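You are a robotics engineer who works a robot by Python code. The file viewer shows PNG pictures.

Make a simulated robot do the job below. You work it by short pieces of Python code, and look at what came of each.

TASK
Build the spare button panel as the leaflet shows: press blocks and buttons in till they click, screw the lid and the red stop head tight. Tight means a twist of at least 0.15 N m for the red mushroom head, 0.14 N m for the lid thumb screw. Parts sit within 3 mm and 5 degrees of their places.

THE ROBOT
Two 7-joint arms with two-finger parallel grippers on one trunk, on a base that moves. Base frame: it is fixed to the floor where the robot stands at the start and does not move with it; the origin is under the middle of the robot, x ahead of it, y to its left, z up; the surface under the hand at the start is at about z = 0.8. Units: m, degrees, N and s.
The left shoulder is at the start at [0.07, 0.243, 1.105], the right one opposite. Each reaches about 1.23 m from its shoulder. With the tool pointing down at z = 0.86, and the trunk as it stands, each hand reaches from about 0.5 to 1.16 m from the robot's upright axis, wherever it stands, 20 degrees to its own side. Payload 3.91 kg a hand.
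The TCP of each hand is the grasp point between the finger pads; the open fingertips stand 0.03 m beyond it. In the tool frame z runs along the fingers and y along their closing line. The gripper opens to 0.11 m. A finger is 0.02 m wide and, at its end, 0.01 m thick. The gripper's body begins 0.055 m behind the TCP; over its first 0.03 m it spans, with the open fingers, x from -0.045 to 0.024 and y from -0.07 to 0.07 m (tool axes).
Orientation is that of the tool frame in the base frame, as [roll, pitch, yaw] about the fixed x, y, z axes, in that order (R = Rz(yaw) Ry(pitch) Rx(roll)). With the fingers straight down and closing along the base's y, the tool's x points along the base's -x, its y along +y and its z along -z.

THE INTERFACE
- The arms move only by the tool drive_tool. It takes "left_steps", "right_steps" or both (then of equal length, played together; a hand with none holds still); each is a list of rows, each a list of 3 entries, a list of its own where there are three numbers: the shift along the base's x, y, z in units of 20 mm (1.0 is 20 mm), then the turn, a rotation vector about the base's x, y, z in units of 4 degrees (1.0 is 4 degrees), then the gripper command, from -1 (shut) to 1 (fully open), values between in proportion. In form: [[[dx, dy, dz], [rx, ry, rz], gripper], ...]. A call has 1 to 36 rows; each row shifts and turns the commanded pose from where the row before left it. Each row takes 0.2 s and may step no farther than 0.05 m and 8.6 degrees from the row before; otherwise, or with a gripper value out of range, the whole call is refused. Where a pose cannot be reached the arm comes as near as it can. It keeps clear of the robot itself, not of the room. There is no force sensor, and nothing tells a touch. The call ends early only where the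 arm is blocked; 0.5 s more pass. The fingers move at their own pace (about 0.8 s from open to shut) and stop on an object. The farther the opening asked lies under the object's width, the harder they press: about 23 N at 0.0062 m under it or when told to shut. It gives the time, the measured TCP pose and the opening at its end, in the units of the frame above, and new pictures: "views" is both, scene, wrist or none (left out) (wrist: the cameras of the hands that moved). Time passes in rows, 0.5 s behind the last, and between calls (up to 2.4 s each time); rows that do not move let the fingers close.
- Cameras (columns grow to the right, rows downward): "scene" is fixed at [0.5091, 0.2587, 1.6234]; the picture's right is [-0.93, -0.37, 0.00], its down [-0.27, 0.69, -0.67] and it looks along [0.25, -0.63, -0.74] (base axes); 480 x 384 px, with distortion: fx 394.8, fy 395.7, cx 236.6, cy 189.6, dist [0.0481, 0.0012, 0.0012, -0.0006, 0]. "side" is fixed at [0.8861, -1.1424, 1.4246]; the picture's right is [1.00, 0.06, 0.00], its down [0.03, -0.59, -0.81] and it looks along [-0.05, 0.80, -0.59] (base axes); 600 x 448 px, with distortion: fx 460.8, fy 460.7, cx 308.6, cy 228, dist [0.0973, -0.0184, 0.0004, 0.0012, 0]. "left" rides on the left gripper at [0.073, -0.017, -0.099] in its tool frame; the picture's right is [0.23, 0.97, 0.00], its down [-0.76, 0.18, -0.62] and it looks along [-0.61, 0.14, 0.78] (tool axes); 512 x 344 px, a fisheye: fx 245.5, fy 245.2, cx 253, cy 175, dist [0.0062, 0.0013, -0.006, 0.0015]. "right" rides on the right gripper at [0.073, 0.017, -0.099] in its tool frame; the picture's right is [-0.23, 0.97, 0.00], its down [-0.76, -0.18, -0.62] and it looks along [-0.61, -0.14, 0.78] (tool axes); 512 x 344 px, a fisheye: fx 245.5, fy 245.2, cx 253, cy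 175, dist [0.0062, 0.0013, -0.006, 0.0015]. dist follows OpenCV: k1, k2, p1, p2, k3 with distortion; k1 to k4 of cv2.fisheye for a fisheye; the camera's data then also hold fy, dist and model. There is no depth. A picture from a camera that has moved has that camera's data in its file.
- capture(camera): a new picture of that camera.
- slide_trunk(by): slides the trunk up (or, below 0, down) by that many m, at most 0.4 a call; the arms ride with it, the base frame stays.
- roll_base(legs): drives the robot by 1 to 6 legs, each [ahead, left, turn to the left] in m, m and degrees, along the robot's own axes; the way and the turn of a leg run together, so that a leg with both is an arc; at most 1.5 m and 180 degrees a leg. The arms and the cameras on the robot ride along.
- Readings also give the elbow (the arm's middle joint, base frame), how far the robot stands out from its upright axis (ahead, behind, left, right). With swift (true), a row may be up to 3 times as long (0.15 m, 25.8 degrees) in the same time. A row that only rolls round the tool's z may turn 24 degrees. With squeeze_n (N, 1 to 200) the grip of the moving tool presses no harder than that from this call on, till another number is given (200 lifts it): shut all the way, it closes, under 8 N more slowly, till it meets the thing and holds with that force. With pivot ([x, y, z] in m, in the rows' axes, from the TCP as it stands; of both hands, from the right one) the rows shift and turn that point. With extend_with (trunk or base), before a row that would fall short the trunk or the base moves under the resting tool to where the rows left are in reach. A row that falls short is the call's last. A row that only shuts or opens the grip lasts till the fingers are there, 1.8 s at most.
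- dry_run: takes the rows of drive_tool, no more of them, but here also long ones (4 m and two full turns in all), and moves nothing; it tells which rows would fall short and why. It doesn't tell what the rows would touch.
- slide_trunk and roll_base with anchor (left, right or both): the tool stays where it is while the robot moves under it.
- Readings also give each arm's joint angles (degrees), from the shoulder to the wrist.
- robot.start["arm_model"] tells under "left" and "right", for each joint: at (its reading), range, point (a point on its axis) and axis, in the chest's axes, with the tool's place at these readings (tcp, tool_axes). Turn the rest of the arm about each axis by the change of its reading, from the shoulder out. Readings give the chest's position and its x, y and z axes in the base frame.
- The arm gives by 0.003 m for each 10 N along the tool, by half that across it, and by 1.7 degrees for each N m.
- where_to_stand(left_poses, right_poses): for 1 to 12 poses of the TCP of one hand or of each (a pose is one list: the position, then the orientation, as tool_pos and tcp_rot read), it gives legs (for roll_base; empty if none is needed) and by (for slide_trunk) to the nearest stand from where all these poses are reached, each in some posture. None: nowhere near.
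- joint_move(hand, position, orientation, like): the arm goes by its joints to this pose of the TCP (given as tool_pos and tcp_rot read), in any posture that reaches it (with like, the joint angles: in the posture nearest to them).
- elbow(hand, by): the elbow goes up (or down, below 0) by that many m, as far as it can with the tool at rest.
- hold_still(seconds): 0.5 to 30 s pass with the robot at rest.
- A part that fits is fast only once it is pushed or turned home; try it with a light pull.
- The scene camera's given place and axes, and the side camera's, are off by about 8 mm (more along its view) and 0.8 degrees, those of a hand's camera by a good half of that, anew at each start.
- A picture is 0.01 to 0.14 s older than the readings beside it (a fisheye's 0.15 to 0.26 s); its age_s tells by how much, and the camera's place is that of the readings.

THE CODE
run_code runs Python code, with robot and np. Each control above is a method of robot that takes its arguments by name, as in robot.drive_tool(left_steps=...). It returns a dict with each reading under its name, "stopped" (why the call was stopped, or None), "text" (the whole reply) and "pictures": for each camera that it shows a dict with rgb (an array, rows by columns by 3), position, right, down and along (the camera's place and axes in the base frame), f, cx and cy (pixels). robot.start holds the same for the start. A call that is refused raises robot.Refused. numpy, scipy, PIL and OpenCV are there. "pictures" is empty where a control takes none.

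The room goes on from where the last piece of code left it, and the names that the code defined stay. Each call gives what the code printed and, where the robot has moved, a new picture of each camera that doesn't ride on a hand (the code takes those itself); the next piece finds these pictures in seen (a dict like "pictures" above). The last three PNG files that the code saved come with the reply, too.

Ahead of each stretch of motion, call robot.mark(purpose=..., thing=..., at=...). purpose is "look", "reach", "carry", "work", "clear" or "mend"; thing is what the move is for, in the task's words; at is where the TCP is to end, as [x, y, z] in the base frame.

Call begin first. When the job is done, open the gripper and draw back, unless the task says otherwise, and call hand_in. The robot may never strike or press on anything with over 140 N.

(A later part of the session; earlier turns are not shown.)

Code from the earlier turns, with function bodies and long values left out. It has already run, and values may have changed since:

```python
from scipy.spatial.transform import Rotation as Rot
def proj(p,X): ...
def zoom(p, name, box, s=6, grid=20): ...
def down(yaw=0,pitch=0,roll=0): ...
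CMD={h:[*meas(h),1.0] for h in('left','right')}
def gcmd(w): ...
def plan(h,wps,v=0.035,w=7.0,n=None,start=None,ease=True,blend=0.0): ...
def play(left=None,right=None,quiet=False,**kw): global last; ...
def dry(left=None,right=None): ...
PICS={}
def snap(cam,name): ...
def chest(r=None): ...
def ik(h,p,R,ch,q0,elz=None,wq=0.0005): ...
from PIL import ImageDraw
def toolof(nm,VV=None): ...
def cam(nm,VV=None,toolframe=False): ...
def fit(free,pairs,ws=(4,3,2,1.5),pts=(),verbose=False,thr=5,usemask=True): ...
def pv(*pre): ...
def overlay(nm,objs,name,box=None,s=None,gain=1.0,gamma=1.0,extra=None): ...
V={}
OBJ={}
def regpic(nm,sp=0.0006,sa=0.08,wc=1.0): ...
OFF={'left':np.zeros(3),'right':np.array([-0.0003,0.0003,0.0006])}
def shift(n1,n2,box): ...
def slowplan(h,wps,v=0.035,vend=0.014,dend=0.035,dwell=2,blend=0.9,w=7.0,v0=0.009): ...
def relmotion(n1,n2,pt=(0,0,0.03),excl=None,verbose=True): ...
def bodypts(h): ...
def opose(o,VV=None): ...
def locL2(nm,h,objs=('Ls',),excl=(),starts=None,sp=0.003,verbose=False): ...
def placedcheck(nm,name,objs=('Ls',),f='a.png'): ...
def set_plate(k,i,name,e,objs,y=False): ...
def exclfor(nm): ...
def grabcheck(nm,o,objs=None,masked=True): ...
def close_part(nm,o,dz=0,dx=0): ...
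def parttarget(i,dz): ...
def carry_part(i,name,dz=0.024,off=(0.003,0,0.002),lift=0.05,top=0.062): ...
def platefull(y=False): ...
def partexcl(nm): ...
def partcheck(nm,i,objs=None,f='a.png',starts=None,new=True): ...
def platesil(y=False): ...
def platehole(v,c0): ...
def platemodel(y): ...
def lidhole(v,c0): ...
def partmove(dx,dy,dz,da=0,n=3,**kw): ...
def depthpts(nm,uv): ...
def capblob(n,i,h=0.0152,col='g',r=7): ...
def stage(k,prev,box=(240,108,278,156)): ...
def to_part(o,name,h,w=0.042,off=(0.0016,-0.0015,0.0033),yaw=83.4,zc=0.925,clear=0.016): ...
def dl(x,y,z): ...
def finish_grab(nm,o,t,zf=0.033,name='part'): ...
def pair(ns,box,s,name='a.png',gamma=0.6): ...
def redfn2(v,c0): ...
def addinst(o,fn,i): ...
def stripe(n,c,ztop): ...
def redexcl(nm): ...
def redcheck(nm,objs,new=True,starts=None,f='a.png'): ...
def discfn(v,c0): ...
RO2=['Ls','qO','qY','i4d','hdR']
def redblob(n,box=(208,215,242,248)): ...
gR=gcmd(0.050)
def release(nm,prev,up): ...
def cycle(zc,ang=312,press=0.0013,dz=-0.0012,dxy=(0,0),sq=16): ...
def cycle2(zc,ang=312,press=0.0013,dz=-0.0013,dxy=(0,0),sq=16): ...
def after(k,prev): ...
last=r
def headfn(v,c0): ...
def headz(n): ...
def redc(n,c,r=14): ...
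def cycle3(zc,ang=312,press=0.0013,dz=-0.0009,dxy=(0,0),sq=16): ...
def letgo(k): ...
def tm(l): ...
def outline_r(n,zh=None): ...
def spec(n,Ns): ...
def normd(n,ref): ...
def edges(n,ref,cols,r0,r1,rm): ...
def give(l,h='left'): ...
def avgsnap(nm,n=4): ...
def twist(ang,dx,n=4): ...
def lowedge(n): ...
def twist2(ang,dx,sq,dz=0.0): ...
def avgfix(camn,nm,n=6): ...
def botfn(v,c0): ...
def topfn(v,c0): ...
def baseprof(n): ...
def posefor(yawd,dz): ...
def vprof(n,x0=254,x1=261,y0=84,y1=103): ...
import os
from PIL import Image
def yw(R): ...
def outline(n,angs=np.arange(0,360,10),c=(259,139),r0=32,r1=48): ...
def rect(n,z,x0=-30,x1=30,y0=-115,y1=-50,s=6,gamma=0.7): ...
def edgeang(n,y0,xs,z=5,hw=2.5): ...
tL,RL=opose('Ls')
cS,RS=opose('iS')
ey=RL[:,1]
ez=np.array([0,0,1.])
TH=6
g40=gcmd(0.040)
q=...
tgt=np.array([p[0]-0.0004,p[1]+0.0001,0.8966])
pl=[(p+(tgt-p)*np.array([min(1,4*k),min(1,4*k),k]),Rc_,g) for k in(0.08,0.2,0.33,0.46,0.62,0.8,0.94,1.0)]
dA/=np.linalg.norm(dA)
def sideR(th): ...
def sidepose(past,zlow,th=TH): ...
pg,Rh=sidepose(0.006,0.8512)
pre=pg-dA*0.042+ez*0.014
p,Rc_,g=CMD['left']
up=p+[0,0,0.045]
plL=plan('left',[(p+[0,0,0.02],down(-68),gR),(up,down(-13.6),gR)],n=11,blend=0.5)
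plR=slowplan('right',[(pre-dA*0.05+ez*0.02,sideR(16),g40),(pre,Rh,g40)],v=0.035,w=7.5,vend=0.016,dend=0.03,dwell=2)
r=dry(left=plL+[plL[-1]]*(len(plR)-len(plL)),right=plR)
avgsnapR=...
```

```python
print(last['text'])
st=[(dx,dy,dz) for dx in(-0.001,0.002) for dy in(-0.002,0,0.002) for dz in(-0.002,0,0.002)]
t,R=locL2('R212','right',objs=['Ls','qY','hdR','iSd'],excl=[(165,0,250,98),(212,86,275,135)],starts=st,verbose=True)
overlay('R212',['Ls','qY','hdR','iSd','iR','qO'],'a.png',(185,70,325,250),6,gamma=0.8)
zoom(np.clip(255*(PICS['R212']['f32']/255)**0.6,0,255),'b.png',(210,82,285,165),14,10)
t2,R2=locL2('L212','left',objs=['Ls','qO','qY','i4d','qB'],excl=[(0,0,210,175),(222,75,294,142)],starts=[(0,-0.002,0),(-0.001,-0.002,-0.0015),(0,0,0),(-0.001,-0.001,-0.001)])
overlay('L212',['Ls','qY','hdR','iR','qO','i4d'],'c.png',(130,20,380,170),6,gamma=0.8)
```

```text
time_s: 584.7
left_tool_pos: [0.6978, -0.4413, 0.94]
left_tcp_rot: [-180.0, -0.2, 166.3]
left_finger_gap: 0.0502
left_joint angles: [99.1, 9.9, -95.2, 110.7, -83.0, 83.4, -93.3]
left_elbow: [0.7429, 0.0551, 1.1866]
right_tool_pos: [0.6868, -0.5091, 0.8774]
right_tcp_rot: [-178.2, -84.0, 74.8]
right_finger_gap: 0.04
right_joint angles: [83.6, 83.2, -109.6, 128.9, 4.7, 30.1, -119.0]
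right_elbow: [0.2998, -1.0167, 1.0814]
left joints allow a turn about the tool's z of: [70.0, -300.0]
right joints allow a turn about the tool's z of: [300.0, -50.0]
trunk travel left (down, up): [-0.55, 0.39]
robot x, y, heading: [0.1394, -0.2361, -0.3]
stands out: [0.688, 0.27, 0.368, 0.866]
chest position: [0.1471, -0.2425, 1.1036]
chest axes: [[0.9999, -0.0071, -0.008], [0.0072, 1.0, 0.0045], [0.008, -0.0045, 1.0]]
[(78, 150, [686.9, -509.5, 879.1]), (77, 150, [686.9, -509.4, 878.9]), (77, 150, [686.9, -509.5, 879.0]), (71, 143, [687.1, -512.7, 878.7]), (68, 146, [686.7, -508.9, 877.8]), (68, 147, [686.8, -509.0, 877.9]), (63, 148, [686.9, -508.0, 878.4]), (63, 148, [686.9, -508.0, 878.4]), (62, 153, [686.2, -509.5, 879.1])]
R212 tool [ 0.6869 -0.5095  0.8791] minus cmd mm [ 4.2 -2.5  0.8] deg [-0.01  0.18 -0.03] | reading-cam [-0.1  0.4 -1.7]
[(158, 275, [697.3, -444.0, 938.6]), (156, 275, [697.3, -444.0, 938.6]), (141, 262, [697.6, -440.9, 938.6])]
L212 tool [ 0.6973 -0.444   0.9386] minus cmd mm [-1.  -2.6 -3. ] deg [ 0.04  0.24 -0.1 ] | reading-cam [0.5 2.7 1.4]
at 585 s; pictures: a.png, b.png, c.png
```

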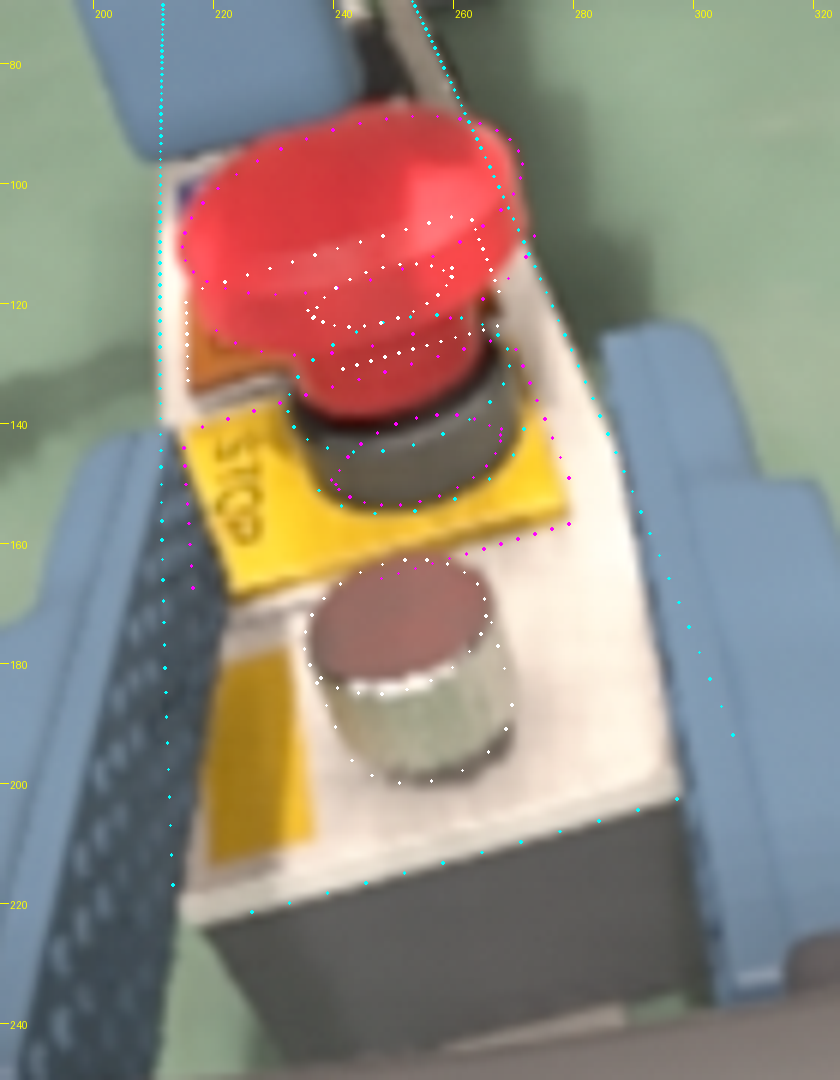

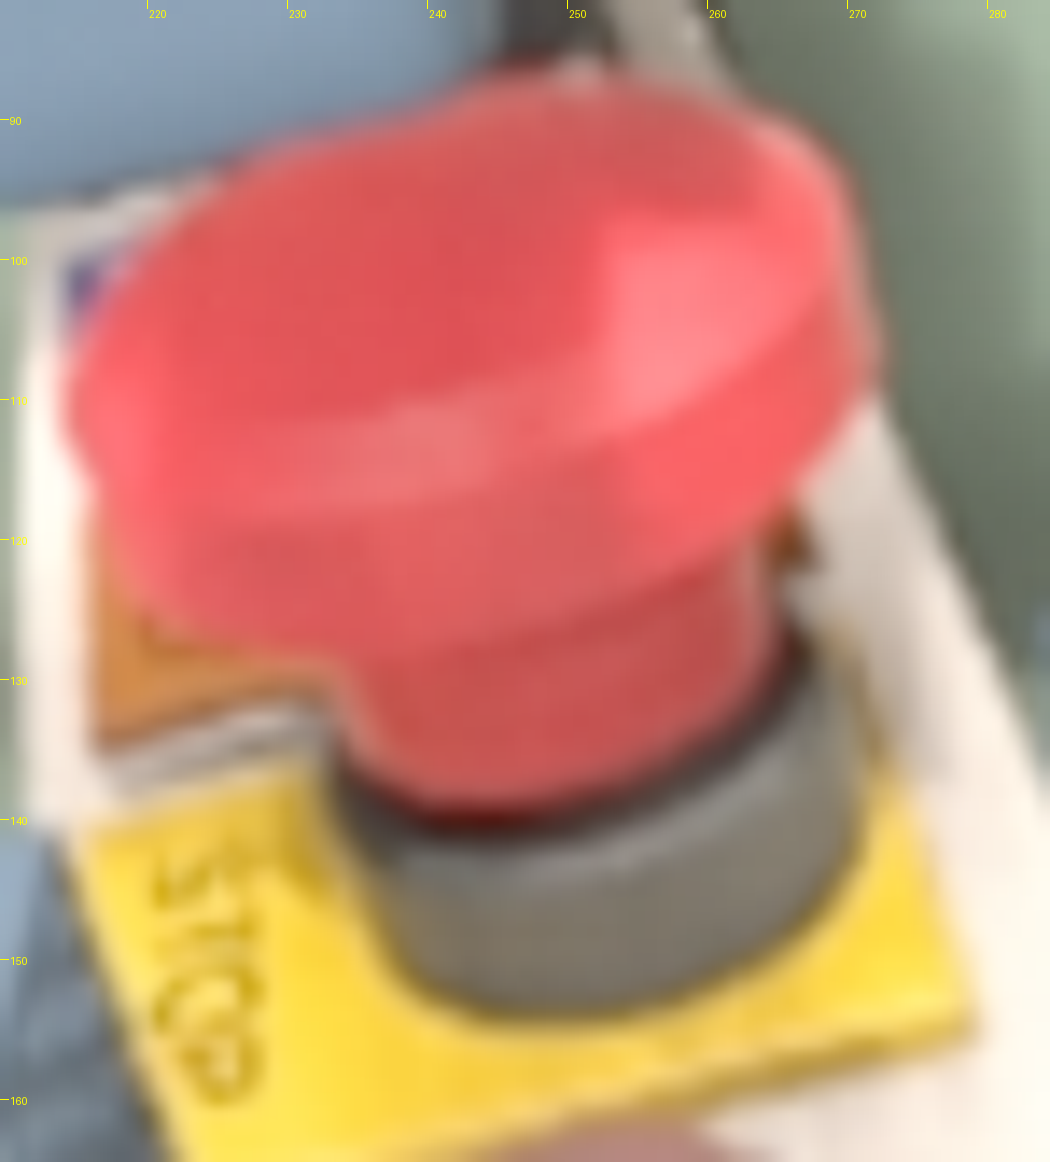

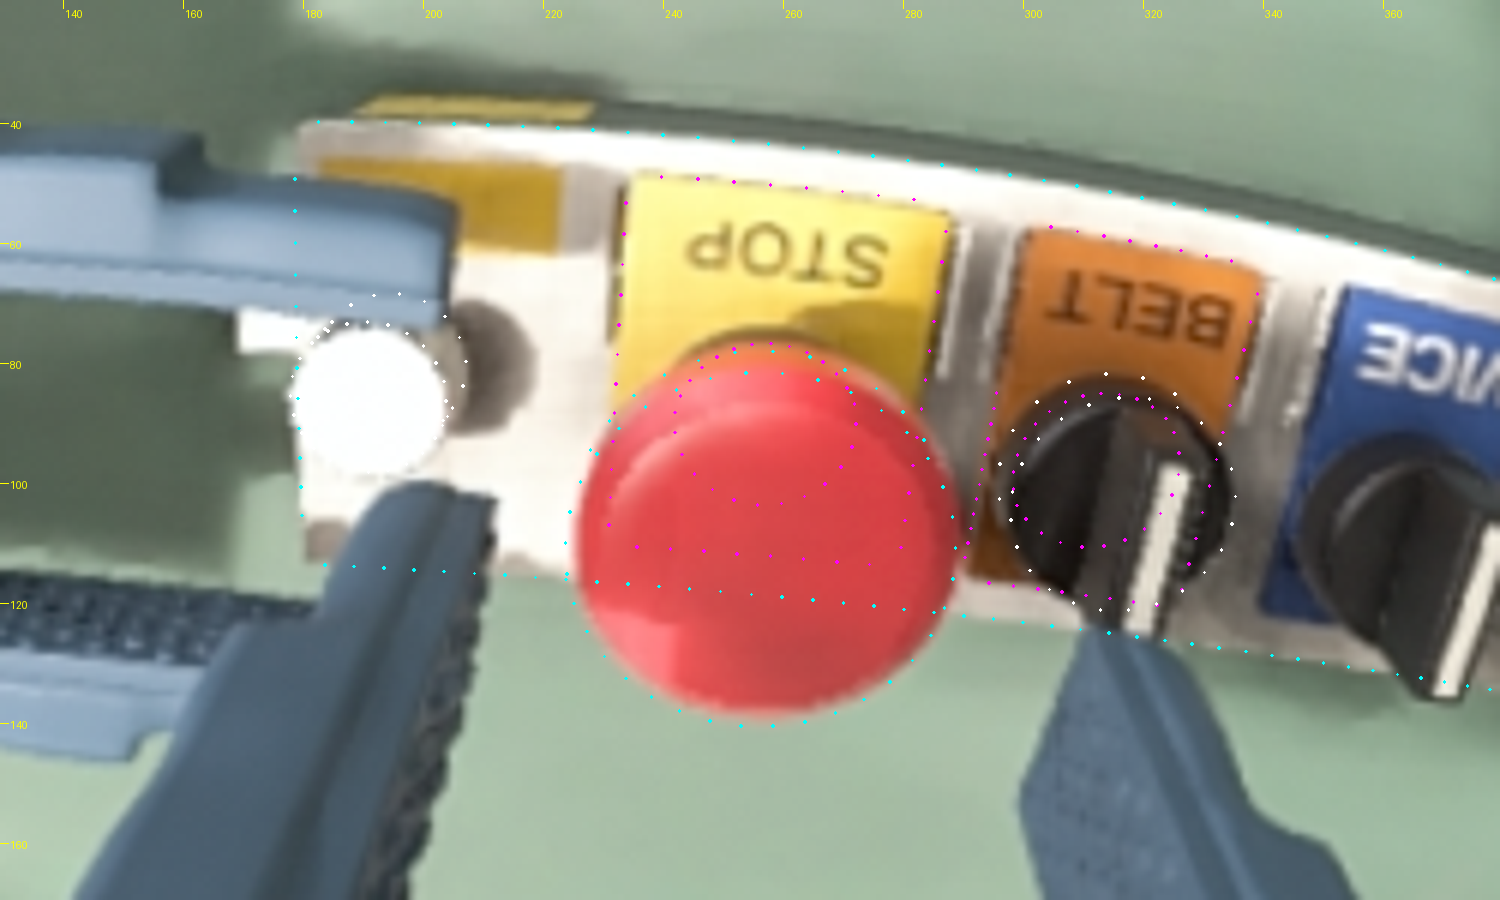

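```python
ex0={n:PICS[n]['excl'] for n in('R212','L212')}
for n in ex0: PICS[n]['excl']=[]
V['iR.x']=0.006;V['iR.y']=-0.0862;V['iR.z']=0.017
fit(['iR.x','iR.y','iR.z'],[('R212','iR'),('L212','iR')],ws=(3,2,1.5,1.5),thr=2,usemask=False);pv('iR')
overlay('R212',['iR','iSd'],'a.png',(208,82,285,165),12,gamma=0.6)
for n in ex0: PICS[n]['excl']=ex0[n]
# where the right finger ends lie in the left picture, by the right hand's fitted pose
t,R=toolof('R212');cL=cam('L212')
P=[t+R@np.array([x,y,z]) for y in(-0.02,0.02) for x in(-0.01,0.01) for z in(0.03,0.01,-0.02)]
U=proj(cL,np.array(P));print(np.round(U,1))
box=(120,30,230,160);s=8
zoom(np.clip(255*(PICS['L212']['f32']/255)**0.8,0,255),'b.png',box,s,10);im=Image.open('b.png');d=ImageDraw.Draw(im)
for u in U: x,y=(u[0]-box[0]+.5)*s,(u[1]-box[1]+.5)*s;d.ellipse([x-3,y-3,x+3,y+3],fill=(255,0,0))
im.save('b.png')
# left finger (seen from its back) in the right picture
tl,Rl=toolof('L212');cR=cam('R212')
P=[tl+Rl@np.array([x,y,z]) for y in(-0.035,-0.025) for x in(-0.01,0.01) for z in(0.03,0.01,-0.005)]
U=proj(cR,np.array(P));box=(160,0,270,110)
zoom(np.clip(255*(PICS['R212']['f32']/255)**0.8,0,255),'c.png',box,s,10);im=Image.open('c.png');d=ImageDraw.Draw(im)
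for u in U: x,y=(u[0]-box[0]+.5)*s,(u[1]-box[1]+.5)*s;d.ellipse([x-3,y-3,x+3,y+3],fill=(255,0,0))
im.save('c.png')
```

```text
iR x=5.90(0.05) y=-86.19(0.06) z=18.37(0.07) c=0.00(0.00)
[[206.5  68.3]
 [176.5  64.5]
 [133.3  60.9]
 [204.2  76.8]
 [170.5  72.8]
 [122.6  69. ]
 [198.7 121.2]
 [171.7 117.9]
 [132.6 113.9]
 [196.2 135. ]
 [166.4 131.5]
 [123.8 127.1]]
at 585 s; pictures: a.png, b.png, c.png
```

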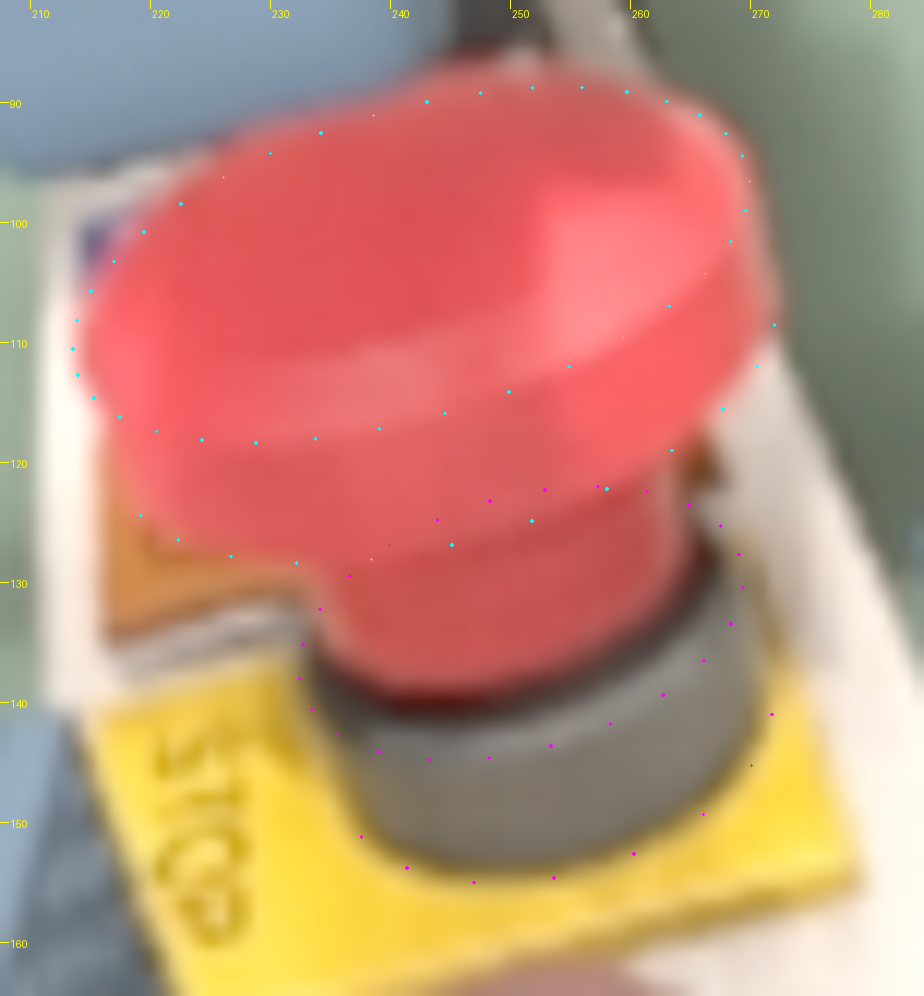

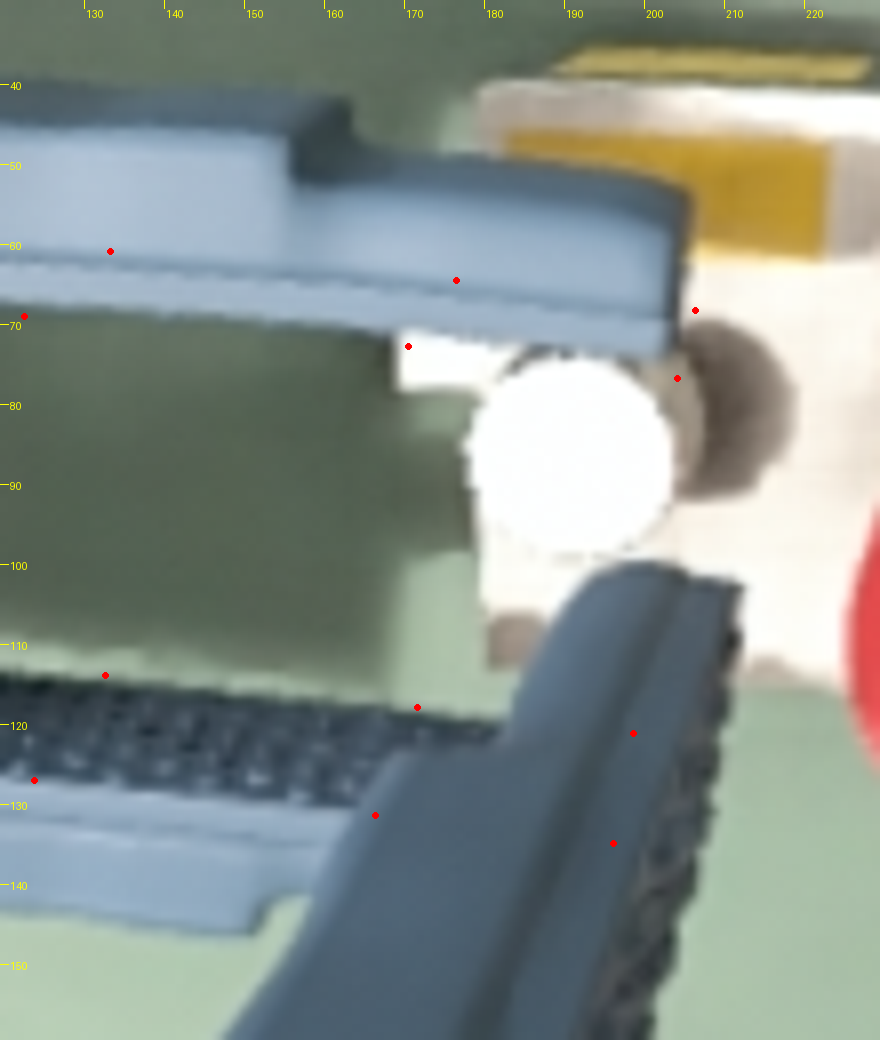

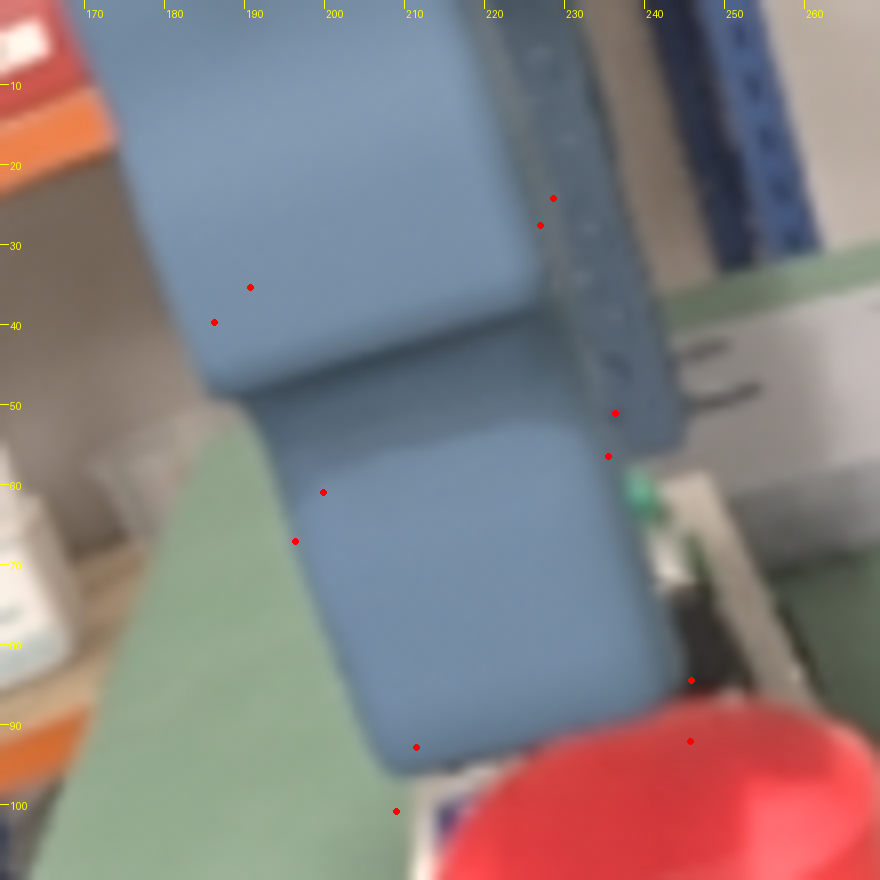

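```python
offR=np.array([0.0038,-0.0024,0.0008])
pg,Rh=sidepose(0.0065,0.8530);tg=pg-offR
p,Rc_,g=CMD['right'];print(p,tg)
mid=tg-dA*0.024+ez*0.002
robot.mark(purpose='mend',thing='stop base',at=[float(x) for x in pg])
pl=slowplan('right',[(mid,Rh,g40),(tg,Rh,g40)],v=0.012,vend=0.008,dend=0.02,dwell=2,v0=0.004,blend=0.4)
print(len(pl));play(right=pl)
avgsnapR('R213');avgsnap('L213',3);avgfix('side','sd213',4)
st=[(dx,dy,dz) for dx in(0,0.002) for dy in(-0.002,0) for dz in(-0.001,0.001)]
def redbox(n):
    c=cam(n);t_,R_=opose('iR');a=np.radians(np.arange(0,360,15))
    U=proj(c,t_+np.vstack([np.c_[r*np.cos(a),r*np.sin(a),np.full(len(a),z)] for r,z in((0.02,0.015),(0.02,0.025))]))
    return (int(U[:,0].min())-2,int(U[:,1].min())-1,int(U[:,0].max())+2,int(U[:,1].max())+2)
t,R=locL2('R213','right',objs=['Ls','qY','hdR','iSd','iR'],excl=[(150,0,260,105)],starts=st)
print('ring foot in tool',np.round((cS-t)@R*1e3,2),'finger low corner z %.4f'%((t+R@[-0.01,0,0.03])[2]))
overlay('R213',['Ls','qY','hdR','iSd','iR'],'a.png',(185,80,335,260),6,gamma=0.8)
zoom(np.clip(255*(PICS['L213']['f32']/255)**0.8,0,255),'b.png',(130,20,350,170),6,10)
```

```text
[ 0.6827 -0.5071  0.8783] [ 0.6889 -0.4634  0.8653]
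9
t 586.6 stopped None
  left [ 0.6978 -0.4414  0.94  ] gap 0.0502 err mm [-0.5 -0.  -1.6] deg [ 0.   0.2 -0.1] q [ 99.  10. -95. 111. -83.  83. -93.] elb [0.7429, 0.0551, 1.1866]
grain 6.96
[(74, 157, [691.8, -465.5, 865.4]), (74, 157, [691.8, -465.6, 865.4]), (74, 156, [691.9, -465.6, 865.4])]
R213 tool [ 0.6918 -0.4655  0.8654] minus cmd mm [ 2.9 -2.2  0.1] deg [-0.15  0.17 -0.05] | reading-cam [ 0.4  0.3 -0.6]
ring foot in tool [-13.15   0.96  23.83] finger low corner z 0.8522
at 587 s; pictures: scene, side, a.png, b.png
```

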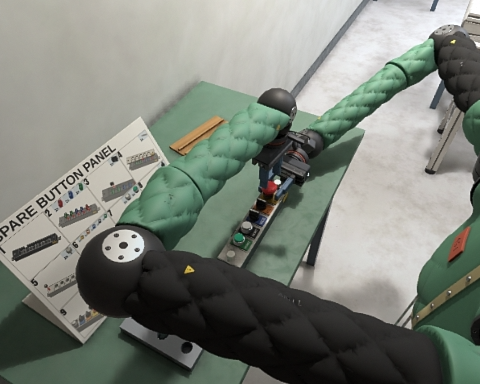

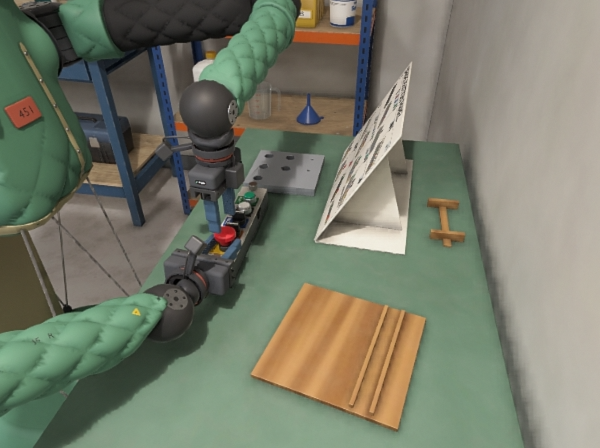

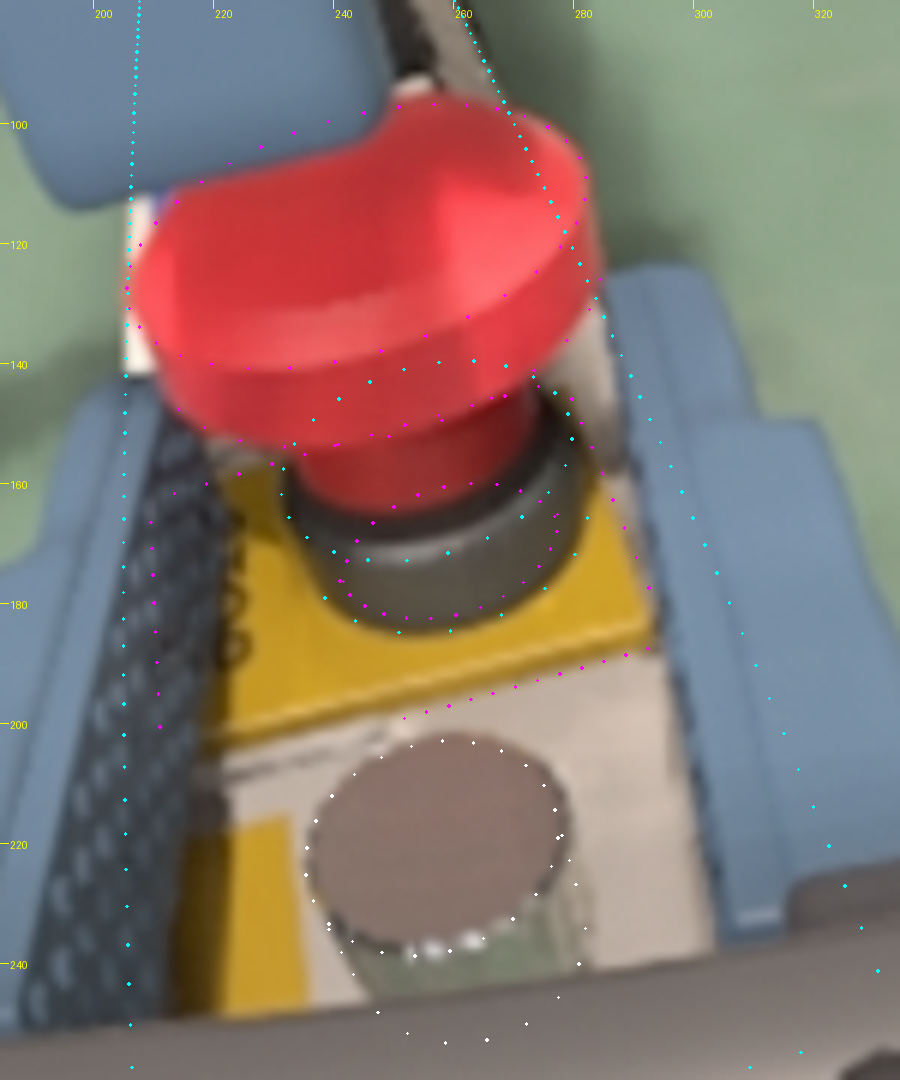

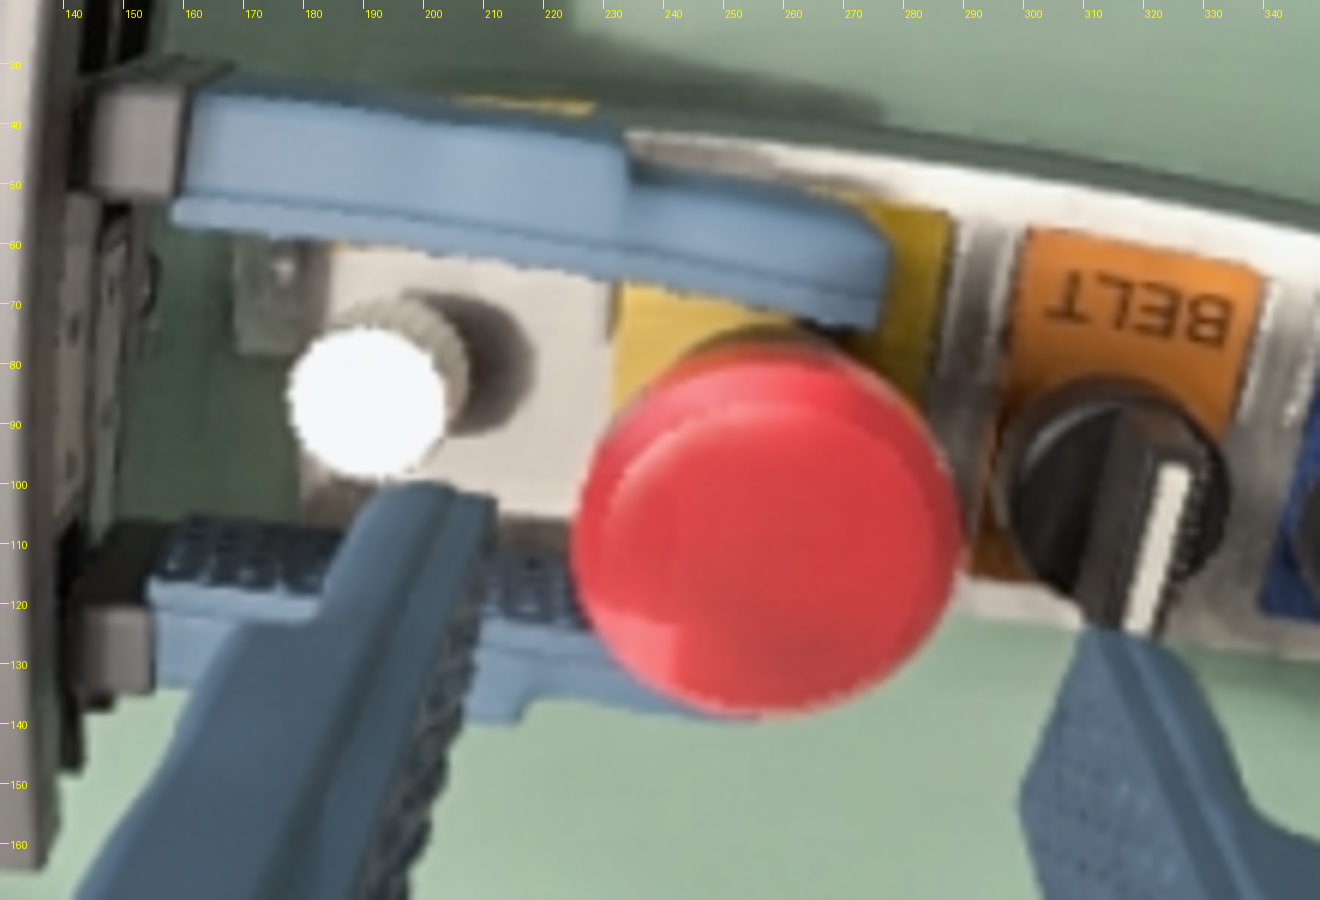

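```python
p,Rc_,g=CMD['right'];yR=Rh[:,1]
tg=p+yR*0.0012
robot.mark(purpose='mend',thing='stop base',at=[float(x) for x in tg+offR])
play(right=[(tg,Rh,g40),(tg,Rh,-1),(tg,Rh,-1),(tg,Rh,-1)],squeeze_n=200)
def look(k,st=None):
    avgsnapR('R%d'%k);avgsnap('L%d'%k,4);avgfix('side','sd%d'%k,3)
    st=st or [(dx,dy,dz) for dx in(0,0.002) for dy in(-0.002,0) for dz in(-0.001,0.001)]
    t,R=locL2('R%d'%k,'right',objs=['Ls','qY','hdR','iSd','iR'],excl=[(150,0,260,112)],starts=st)
    print('read-cmd',np.round((PICS['R%d'%k]['tp']-CMD['right'][0])*1e3,1),'deg',np.round(Rot.from_matrix(CMD['right'][1].T@PICS['R%d'%k]['tR']).as_rotvec(degrees=True),2),'gap',last['right_finger_gap'])
    print('ring foot in tool',np.round((cS-t)@R*1e3,2),'finger low corner z %.4f'%((t+R@[-0.01,0,0.03])[2]))
    overlay('R%d'%k,['Ls','qY','hdR','iSd','iR'],'a.png',(185,80,335,260),6,gamma=0.8)
look(214)
print('head in left picture',shift('L213','L214',(228,92,292,142)),'selector',shift('L213','L214',(295,50,345,120)))
zoom(np.clip(255*(PICS['L214']['f32']/255)**0.8,0,255),'b.png',(130,20,350,170),6,10)
```

```text
t 587.9 stopped None
  left [ 0.6978 -0.4413  0.94  ] gap 0.0502 err mm [-0.5  0.1 -1.6] deg [ 0.   0.2 -0.1] q [ 99.  10. -95. 111. -83.  83. -93.] elb [0.7429, 0.0551, 1.1866]
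grain 6.79
[(53, 115, [693.0, -465.1, 865.3]), (53, 115, [693.0, -465.2, 865.4]), (53, 114, [693.1, -465.1, 865.3])]
R214 tool [ 0.693  -0.4651  0.8653] minus cmd mm [ 3.  -1.5  0.1] deg [-0.02  0.21  0.02] | reading-cam [-0.3  0.3 -1.3]
read-cmd [ 2.6 -1.2 -1.3] deg [0.1  0.01 0.24] gap 0.0279
ring foot in tool [-13.23  -0.12  23.1 ] finger low corner z 0.8522
head in left picture (0.938, array([0.216 , 0.2508], dtype=float32)) selector (0.9967, array([-0.123 ,  0.1231], dtype=float32))
at 588 s; pictures: scene, side, a.png, b.png
```

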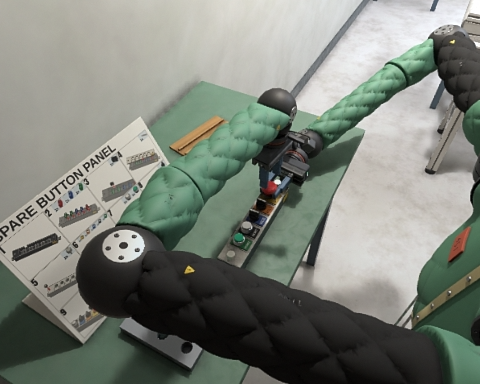

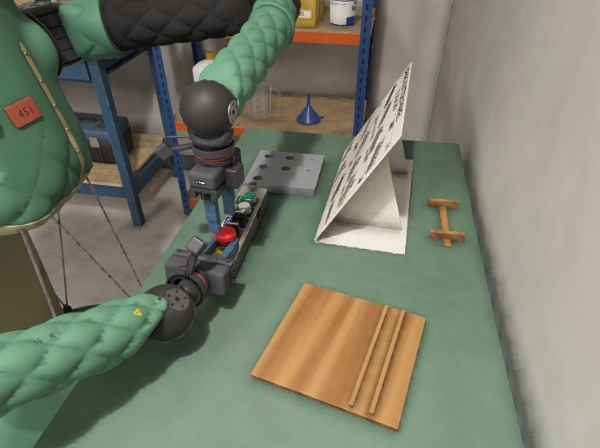

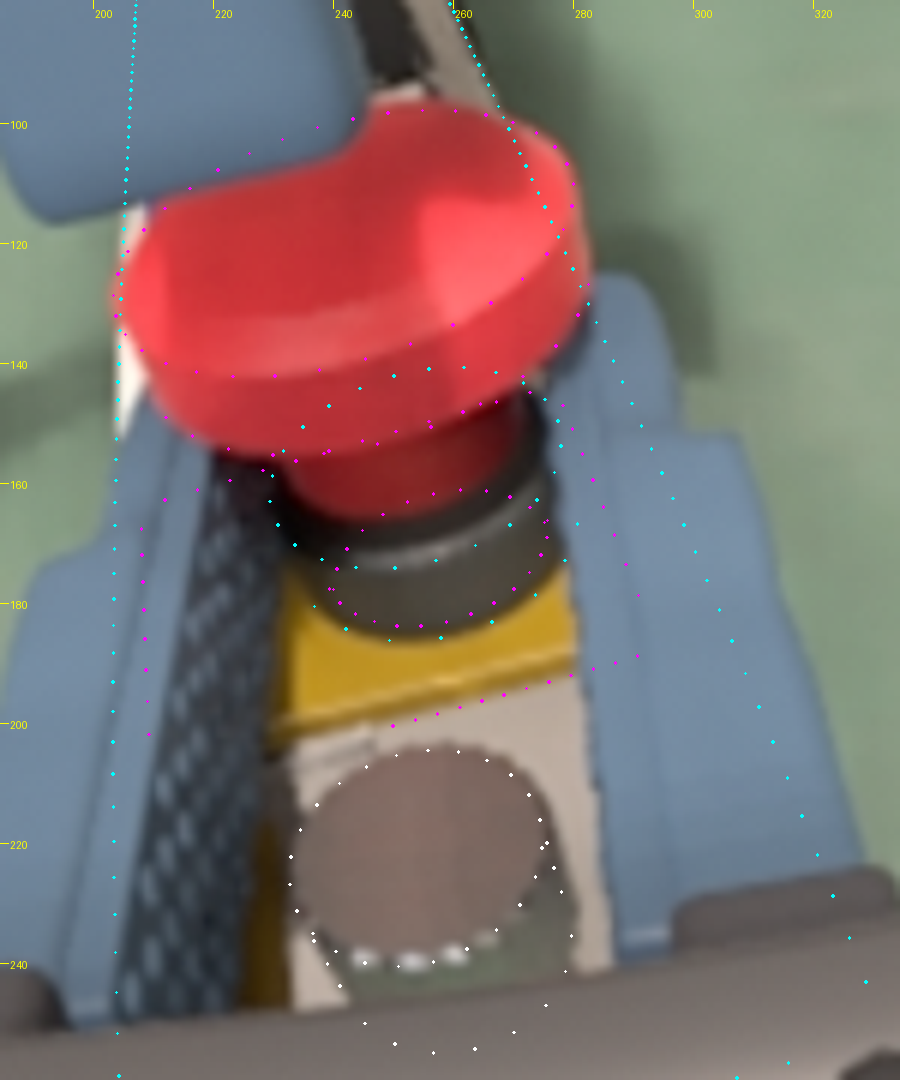

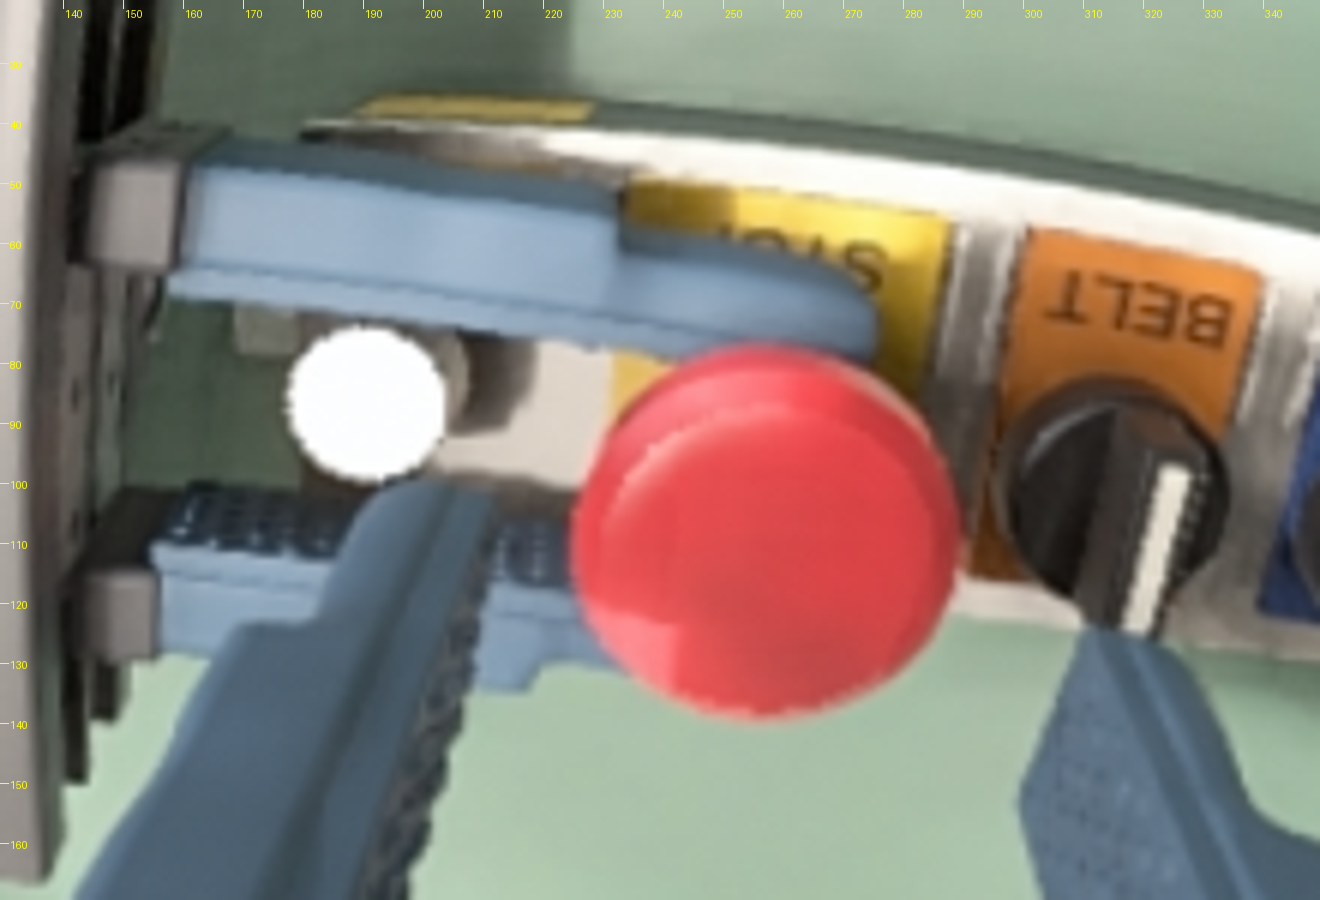

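```python
p,Rc_,g=CMD['right'];pR0=p.copy()
robot.mark(purpose='work',thing='stop base',at=[0.693,-0.4651,0.8645])
pl=[(p+[0,0,-z],Rh,-1) for z in(0.0012,0.0028,0.004)]
play(right=pl+[pl[-1]]*2,quiet=True)
look(215)
def relR(a,b): return relmotion(a,b,pt=(-0.005,0,0.023),excl=[(150,0,290,190)])
relR('R214','R215')
def lsh(a,b): print('left picture: head',shift(a,b,(228,92,292,142)),'selector',shift(a,b,(295,50,345,120)),'finger',shift(a,b,(215,45,280,72)),'body',shift(a,b,(120,25,175,140)))
lsh('L214','L215')
pair(['R214','R215'],(195,90,320,250),6,'b.png',gamma=0.7)
```

```text
grain 1.33
[(53, 120, [693.0, -465.0, 865.0]), (49, 121, [692.7, -465.9, 865.7]), (42, 96, [692.7, -468.3, 865.5])]
R215 tool [ 0.693 -0.465  0.865] minus cmd mm [ 2.9 -1.4  3.7] deg [ 0.46 -0.07 -0.03] | reading-cam [-0.4  0.1 -1.2]
read-cmd [ 2.5 -1.3  2.5] deg [0.2  0.5  0.12] gap 0.0279
ring foot in tool [-13.14  -0.12  22.87] finger low corner z 0.8522
rel R214 R215 mm [ 0.02  0.25 -0.09] deg [ 0.56 -0.28 -0.1 ] n 35 med 0.169
left picture: head (0.9957, array([-0.0421,  0.1149], dtype=float32)) selector (0.9991, array([-0.0675,  0.121 ], dtype=float32)) finger (0.9956, array([-0.2219,  0.0179], dtype=float32)) body (0.9969, array([ 0.0943, -0.2719], dtype=float32))
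at 589 s; pictures: scene, side, a.png, b.png
```

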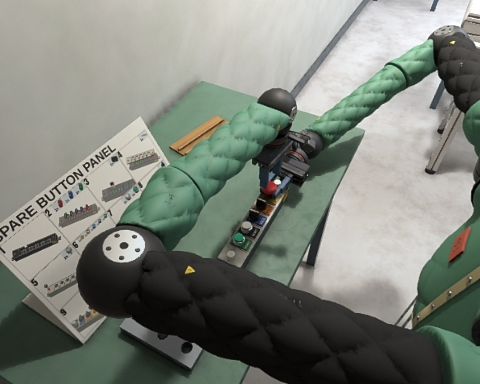

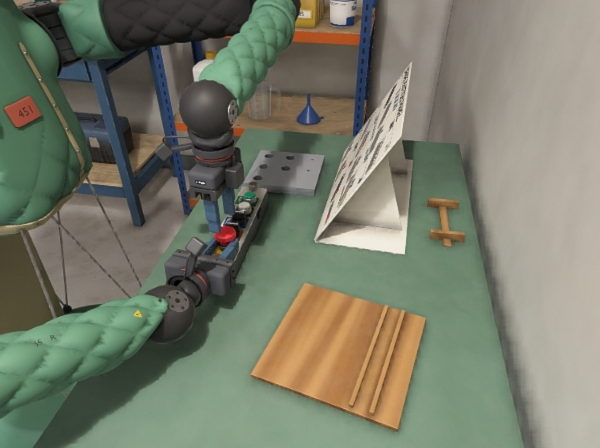

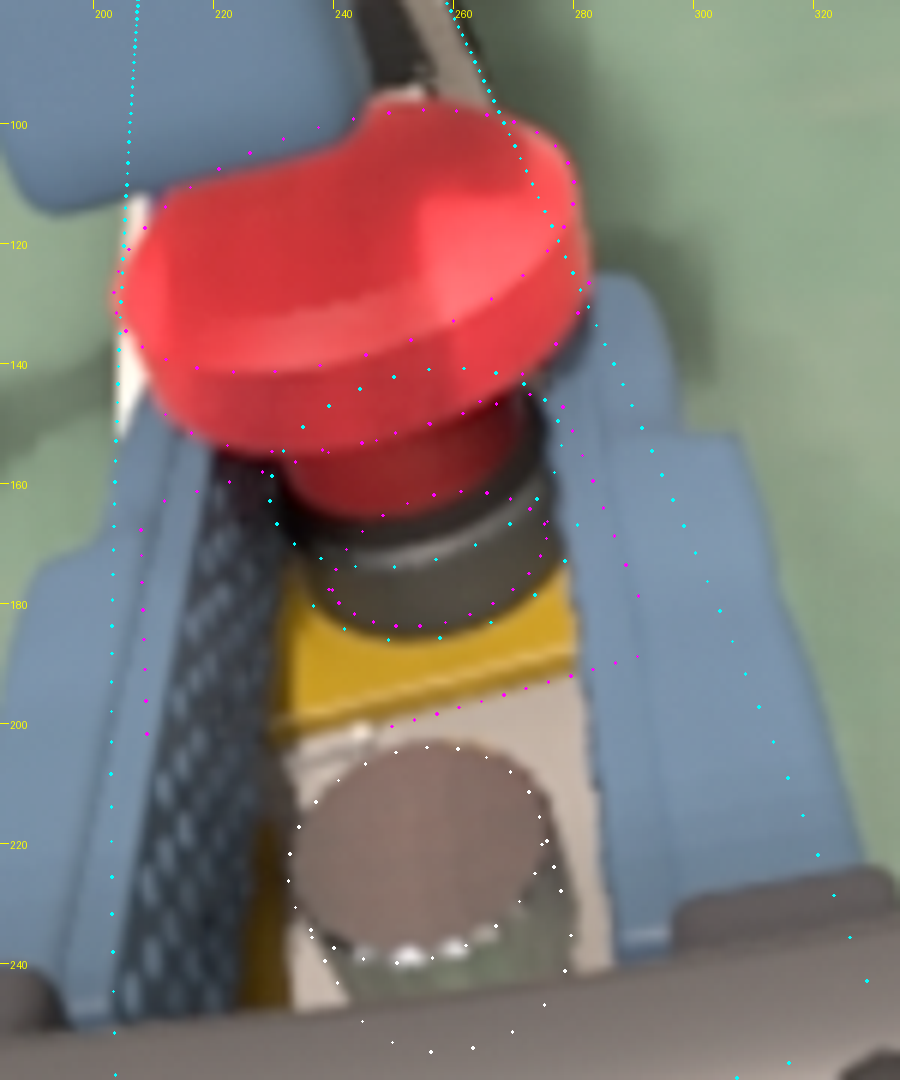

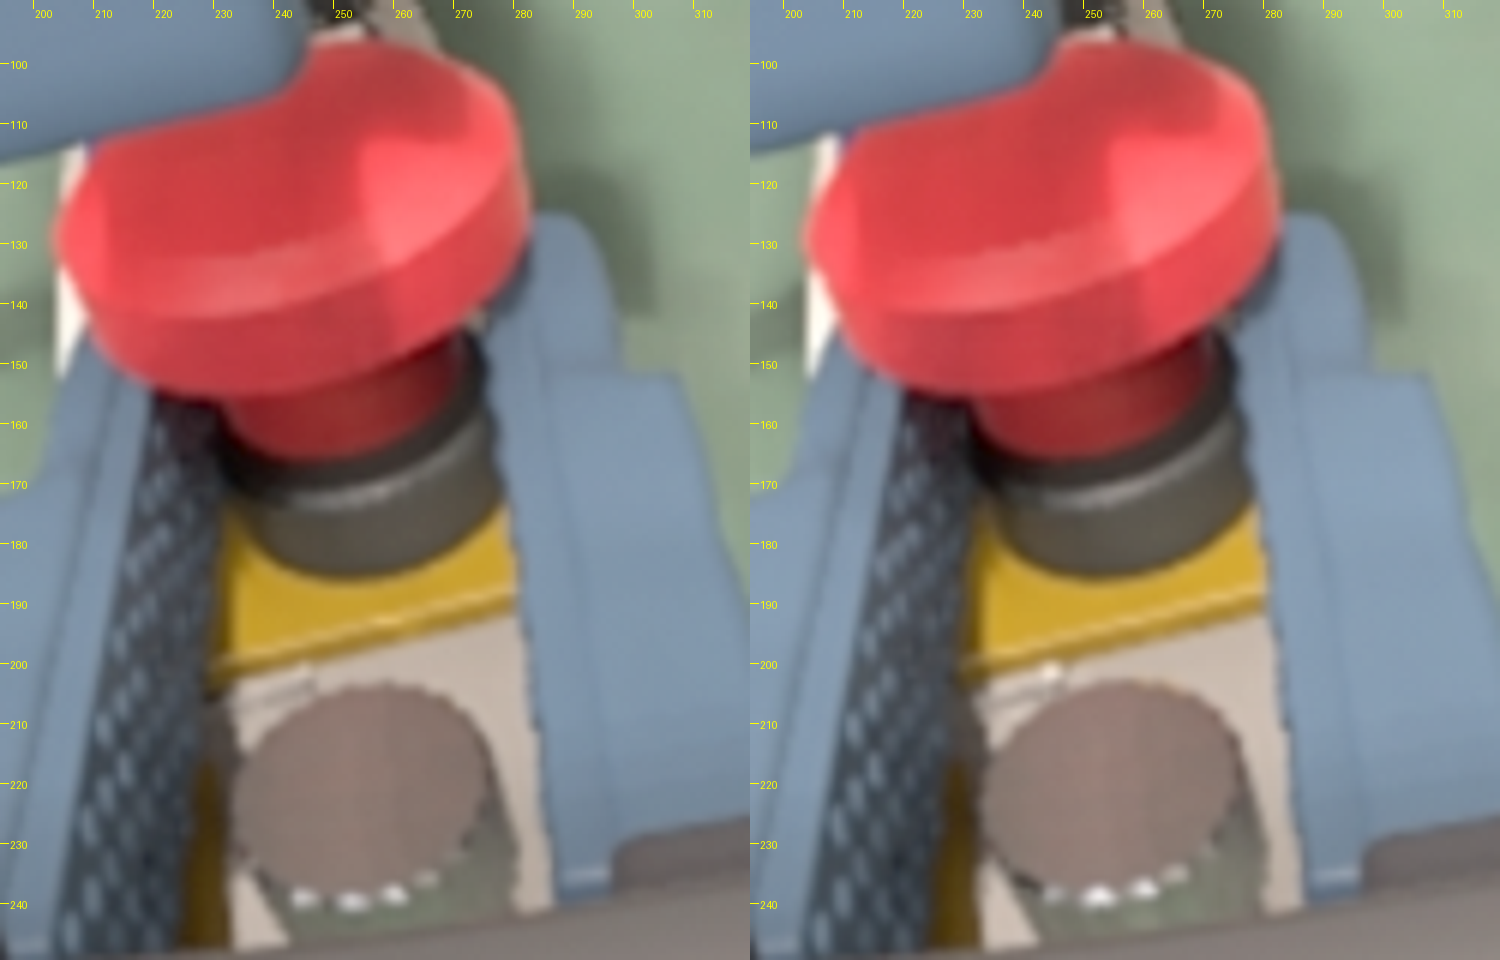

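```python
pl=[(pR0+[0,0,-z],Rh,-1) for z in(0.0055,0.0069,0.0075)]
play(right=pl+[pl[-1]]*2,quiet=True)
look(216)
relR('R214','R216');lsh('L214','L216')
def ringsh(a,b): print('right picture: ring',shift(a,b,(236,160,274,192)),'cap',shift(a,b,(205,120,275,160)),'screw',shift(a,b,(234,198,278,243)))
ringsh('R214','R215');ringsh('R214','R216')
pair(['R214','R216'],(195,90,320,250),6,'b.png',gamma=0.7);os.remove('a.png')
```

```text
grain 2.2
[(60, 120, [692.9, -465.1, 864.7]), (51, 121, [692.6, -465.9, 865.2]), (39, 99, [693.0, -468.3, 865.2])]
R216 tool [ 0.6929 -0.4651  0.8647] minus cmd mm [ 2.8 -1.4  6.9] deg [ 0.77 -0.19 -0.09] | reading-cam [-0.3  0.1 -1.2]
read-cmd [ 2.5 -1.4  5.7] deg [-0.11  0.8   0.06] gap 0.0279
ring foot in tool [-12.95  -0.08  22.86] finger low corner z 0.8520
rel R214 R216 mm [ 0.07  0.38 -0.41] deg [ 1.08 -0.18 -0.23] n 37 med 0.159
left picture: head (0.9894, array([-0.0839,  0.1831], dtype=float32)) selector (0.998, array([-0.0736,  0.2134], dtype=float32)) finger (0.9977, array([-0.5635, -0.0086], dtype=float32)) body (0.9953, array([ 0.2656, -0.5549], dtype=float32))
right picture: ring (0.998, array([-0.1292, -0.1355], dtype=float32)) cap (0.981, array([ 0.056 , -0.3333], dtype=float32)) screw (0.9831, array([-0.0004, -0.5375], dtype=float32))
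right picture: ring (0.9943, array([-0.2982, -0.3327], dtype=float32)) cap (0.9947, array([ 0.0817, -0.9081], dtype=float32)) screw (0.953, array([ 0.1387, -1.1241], dtype=float32))
at 590 s; pictures: scene, side, b.png
```

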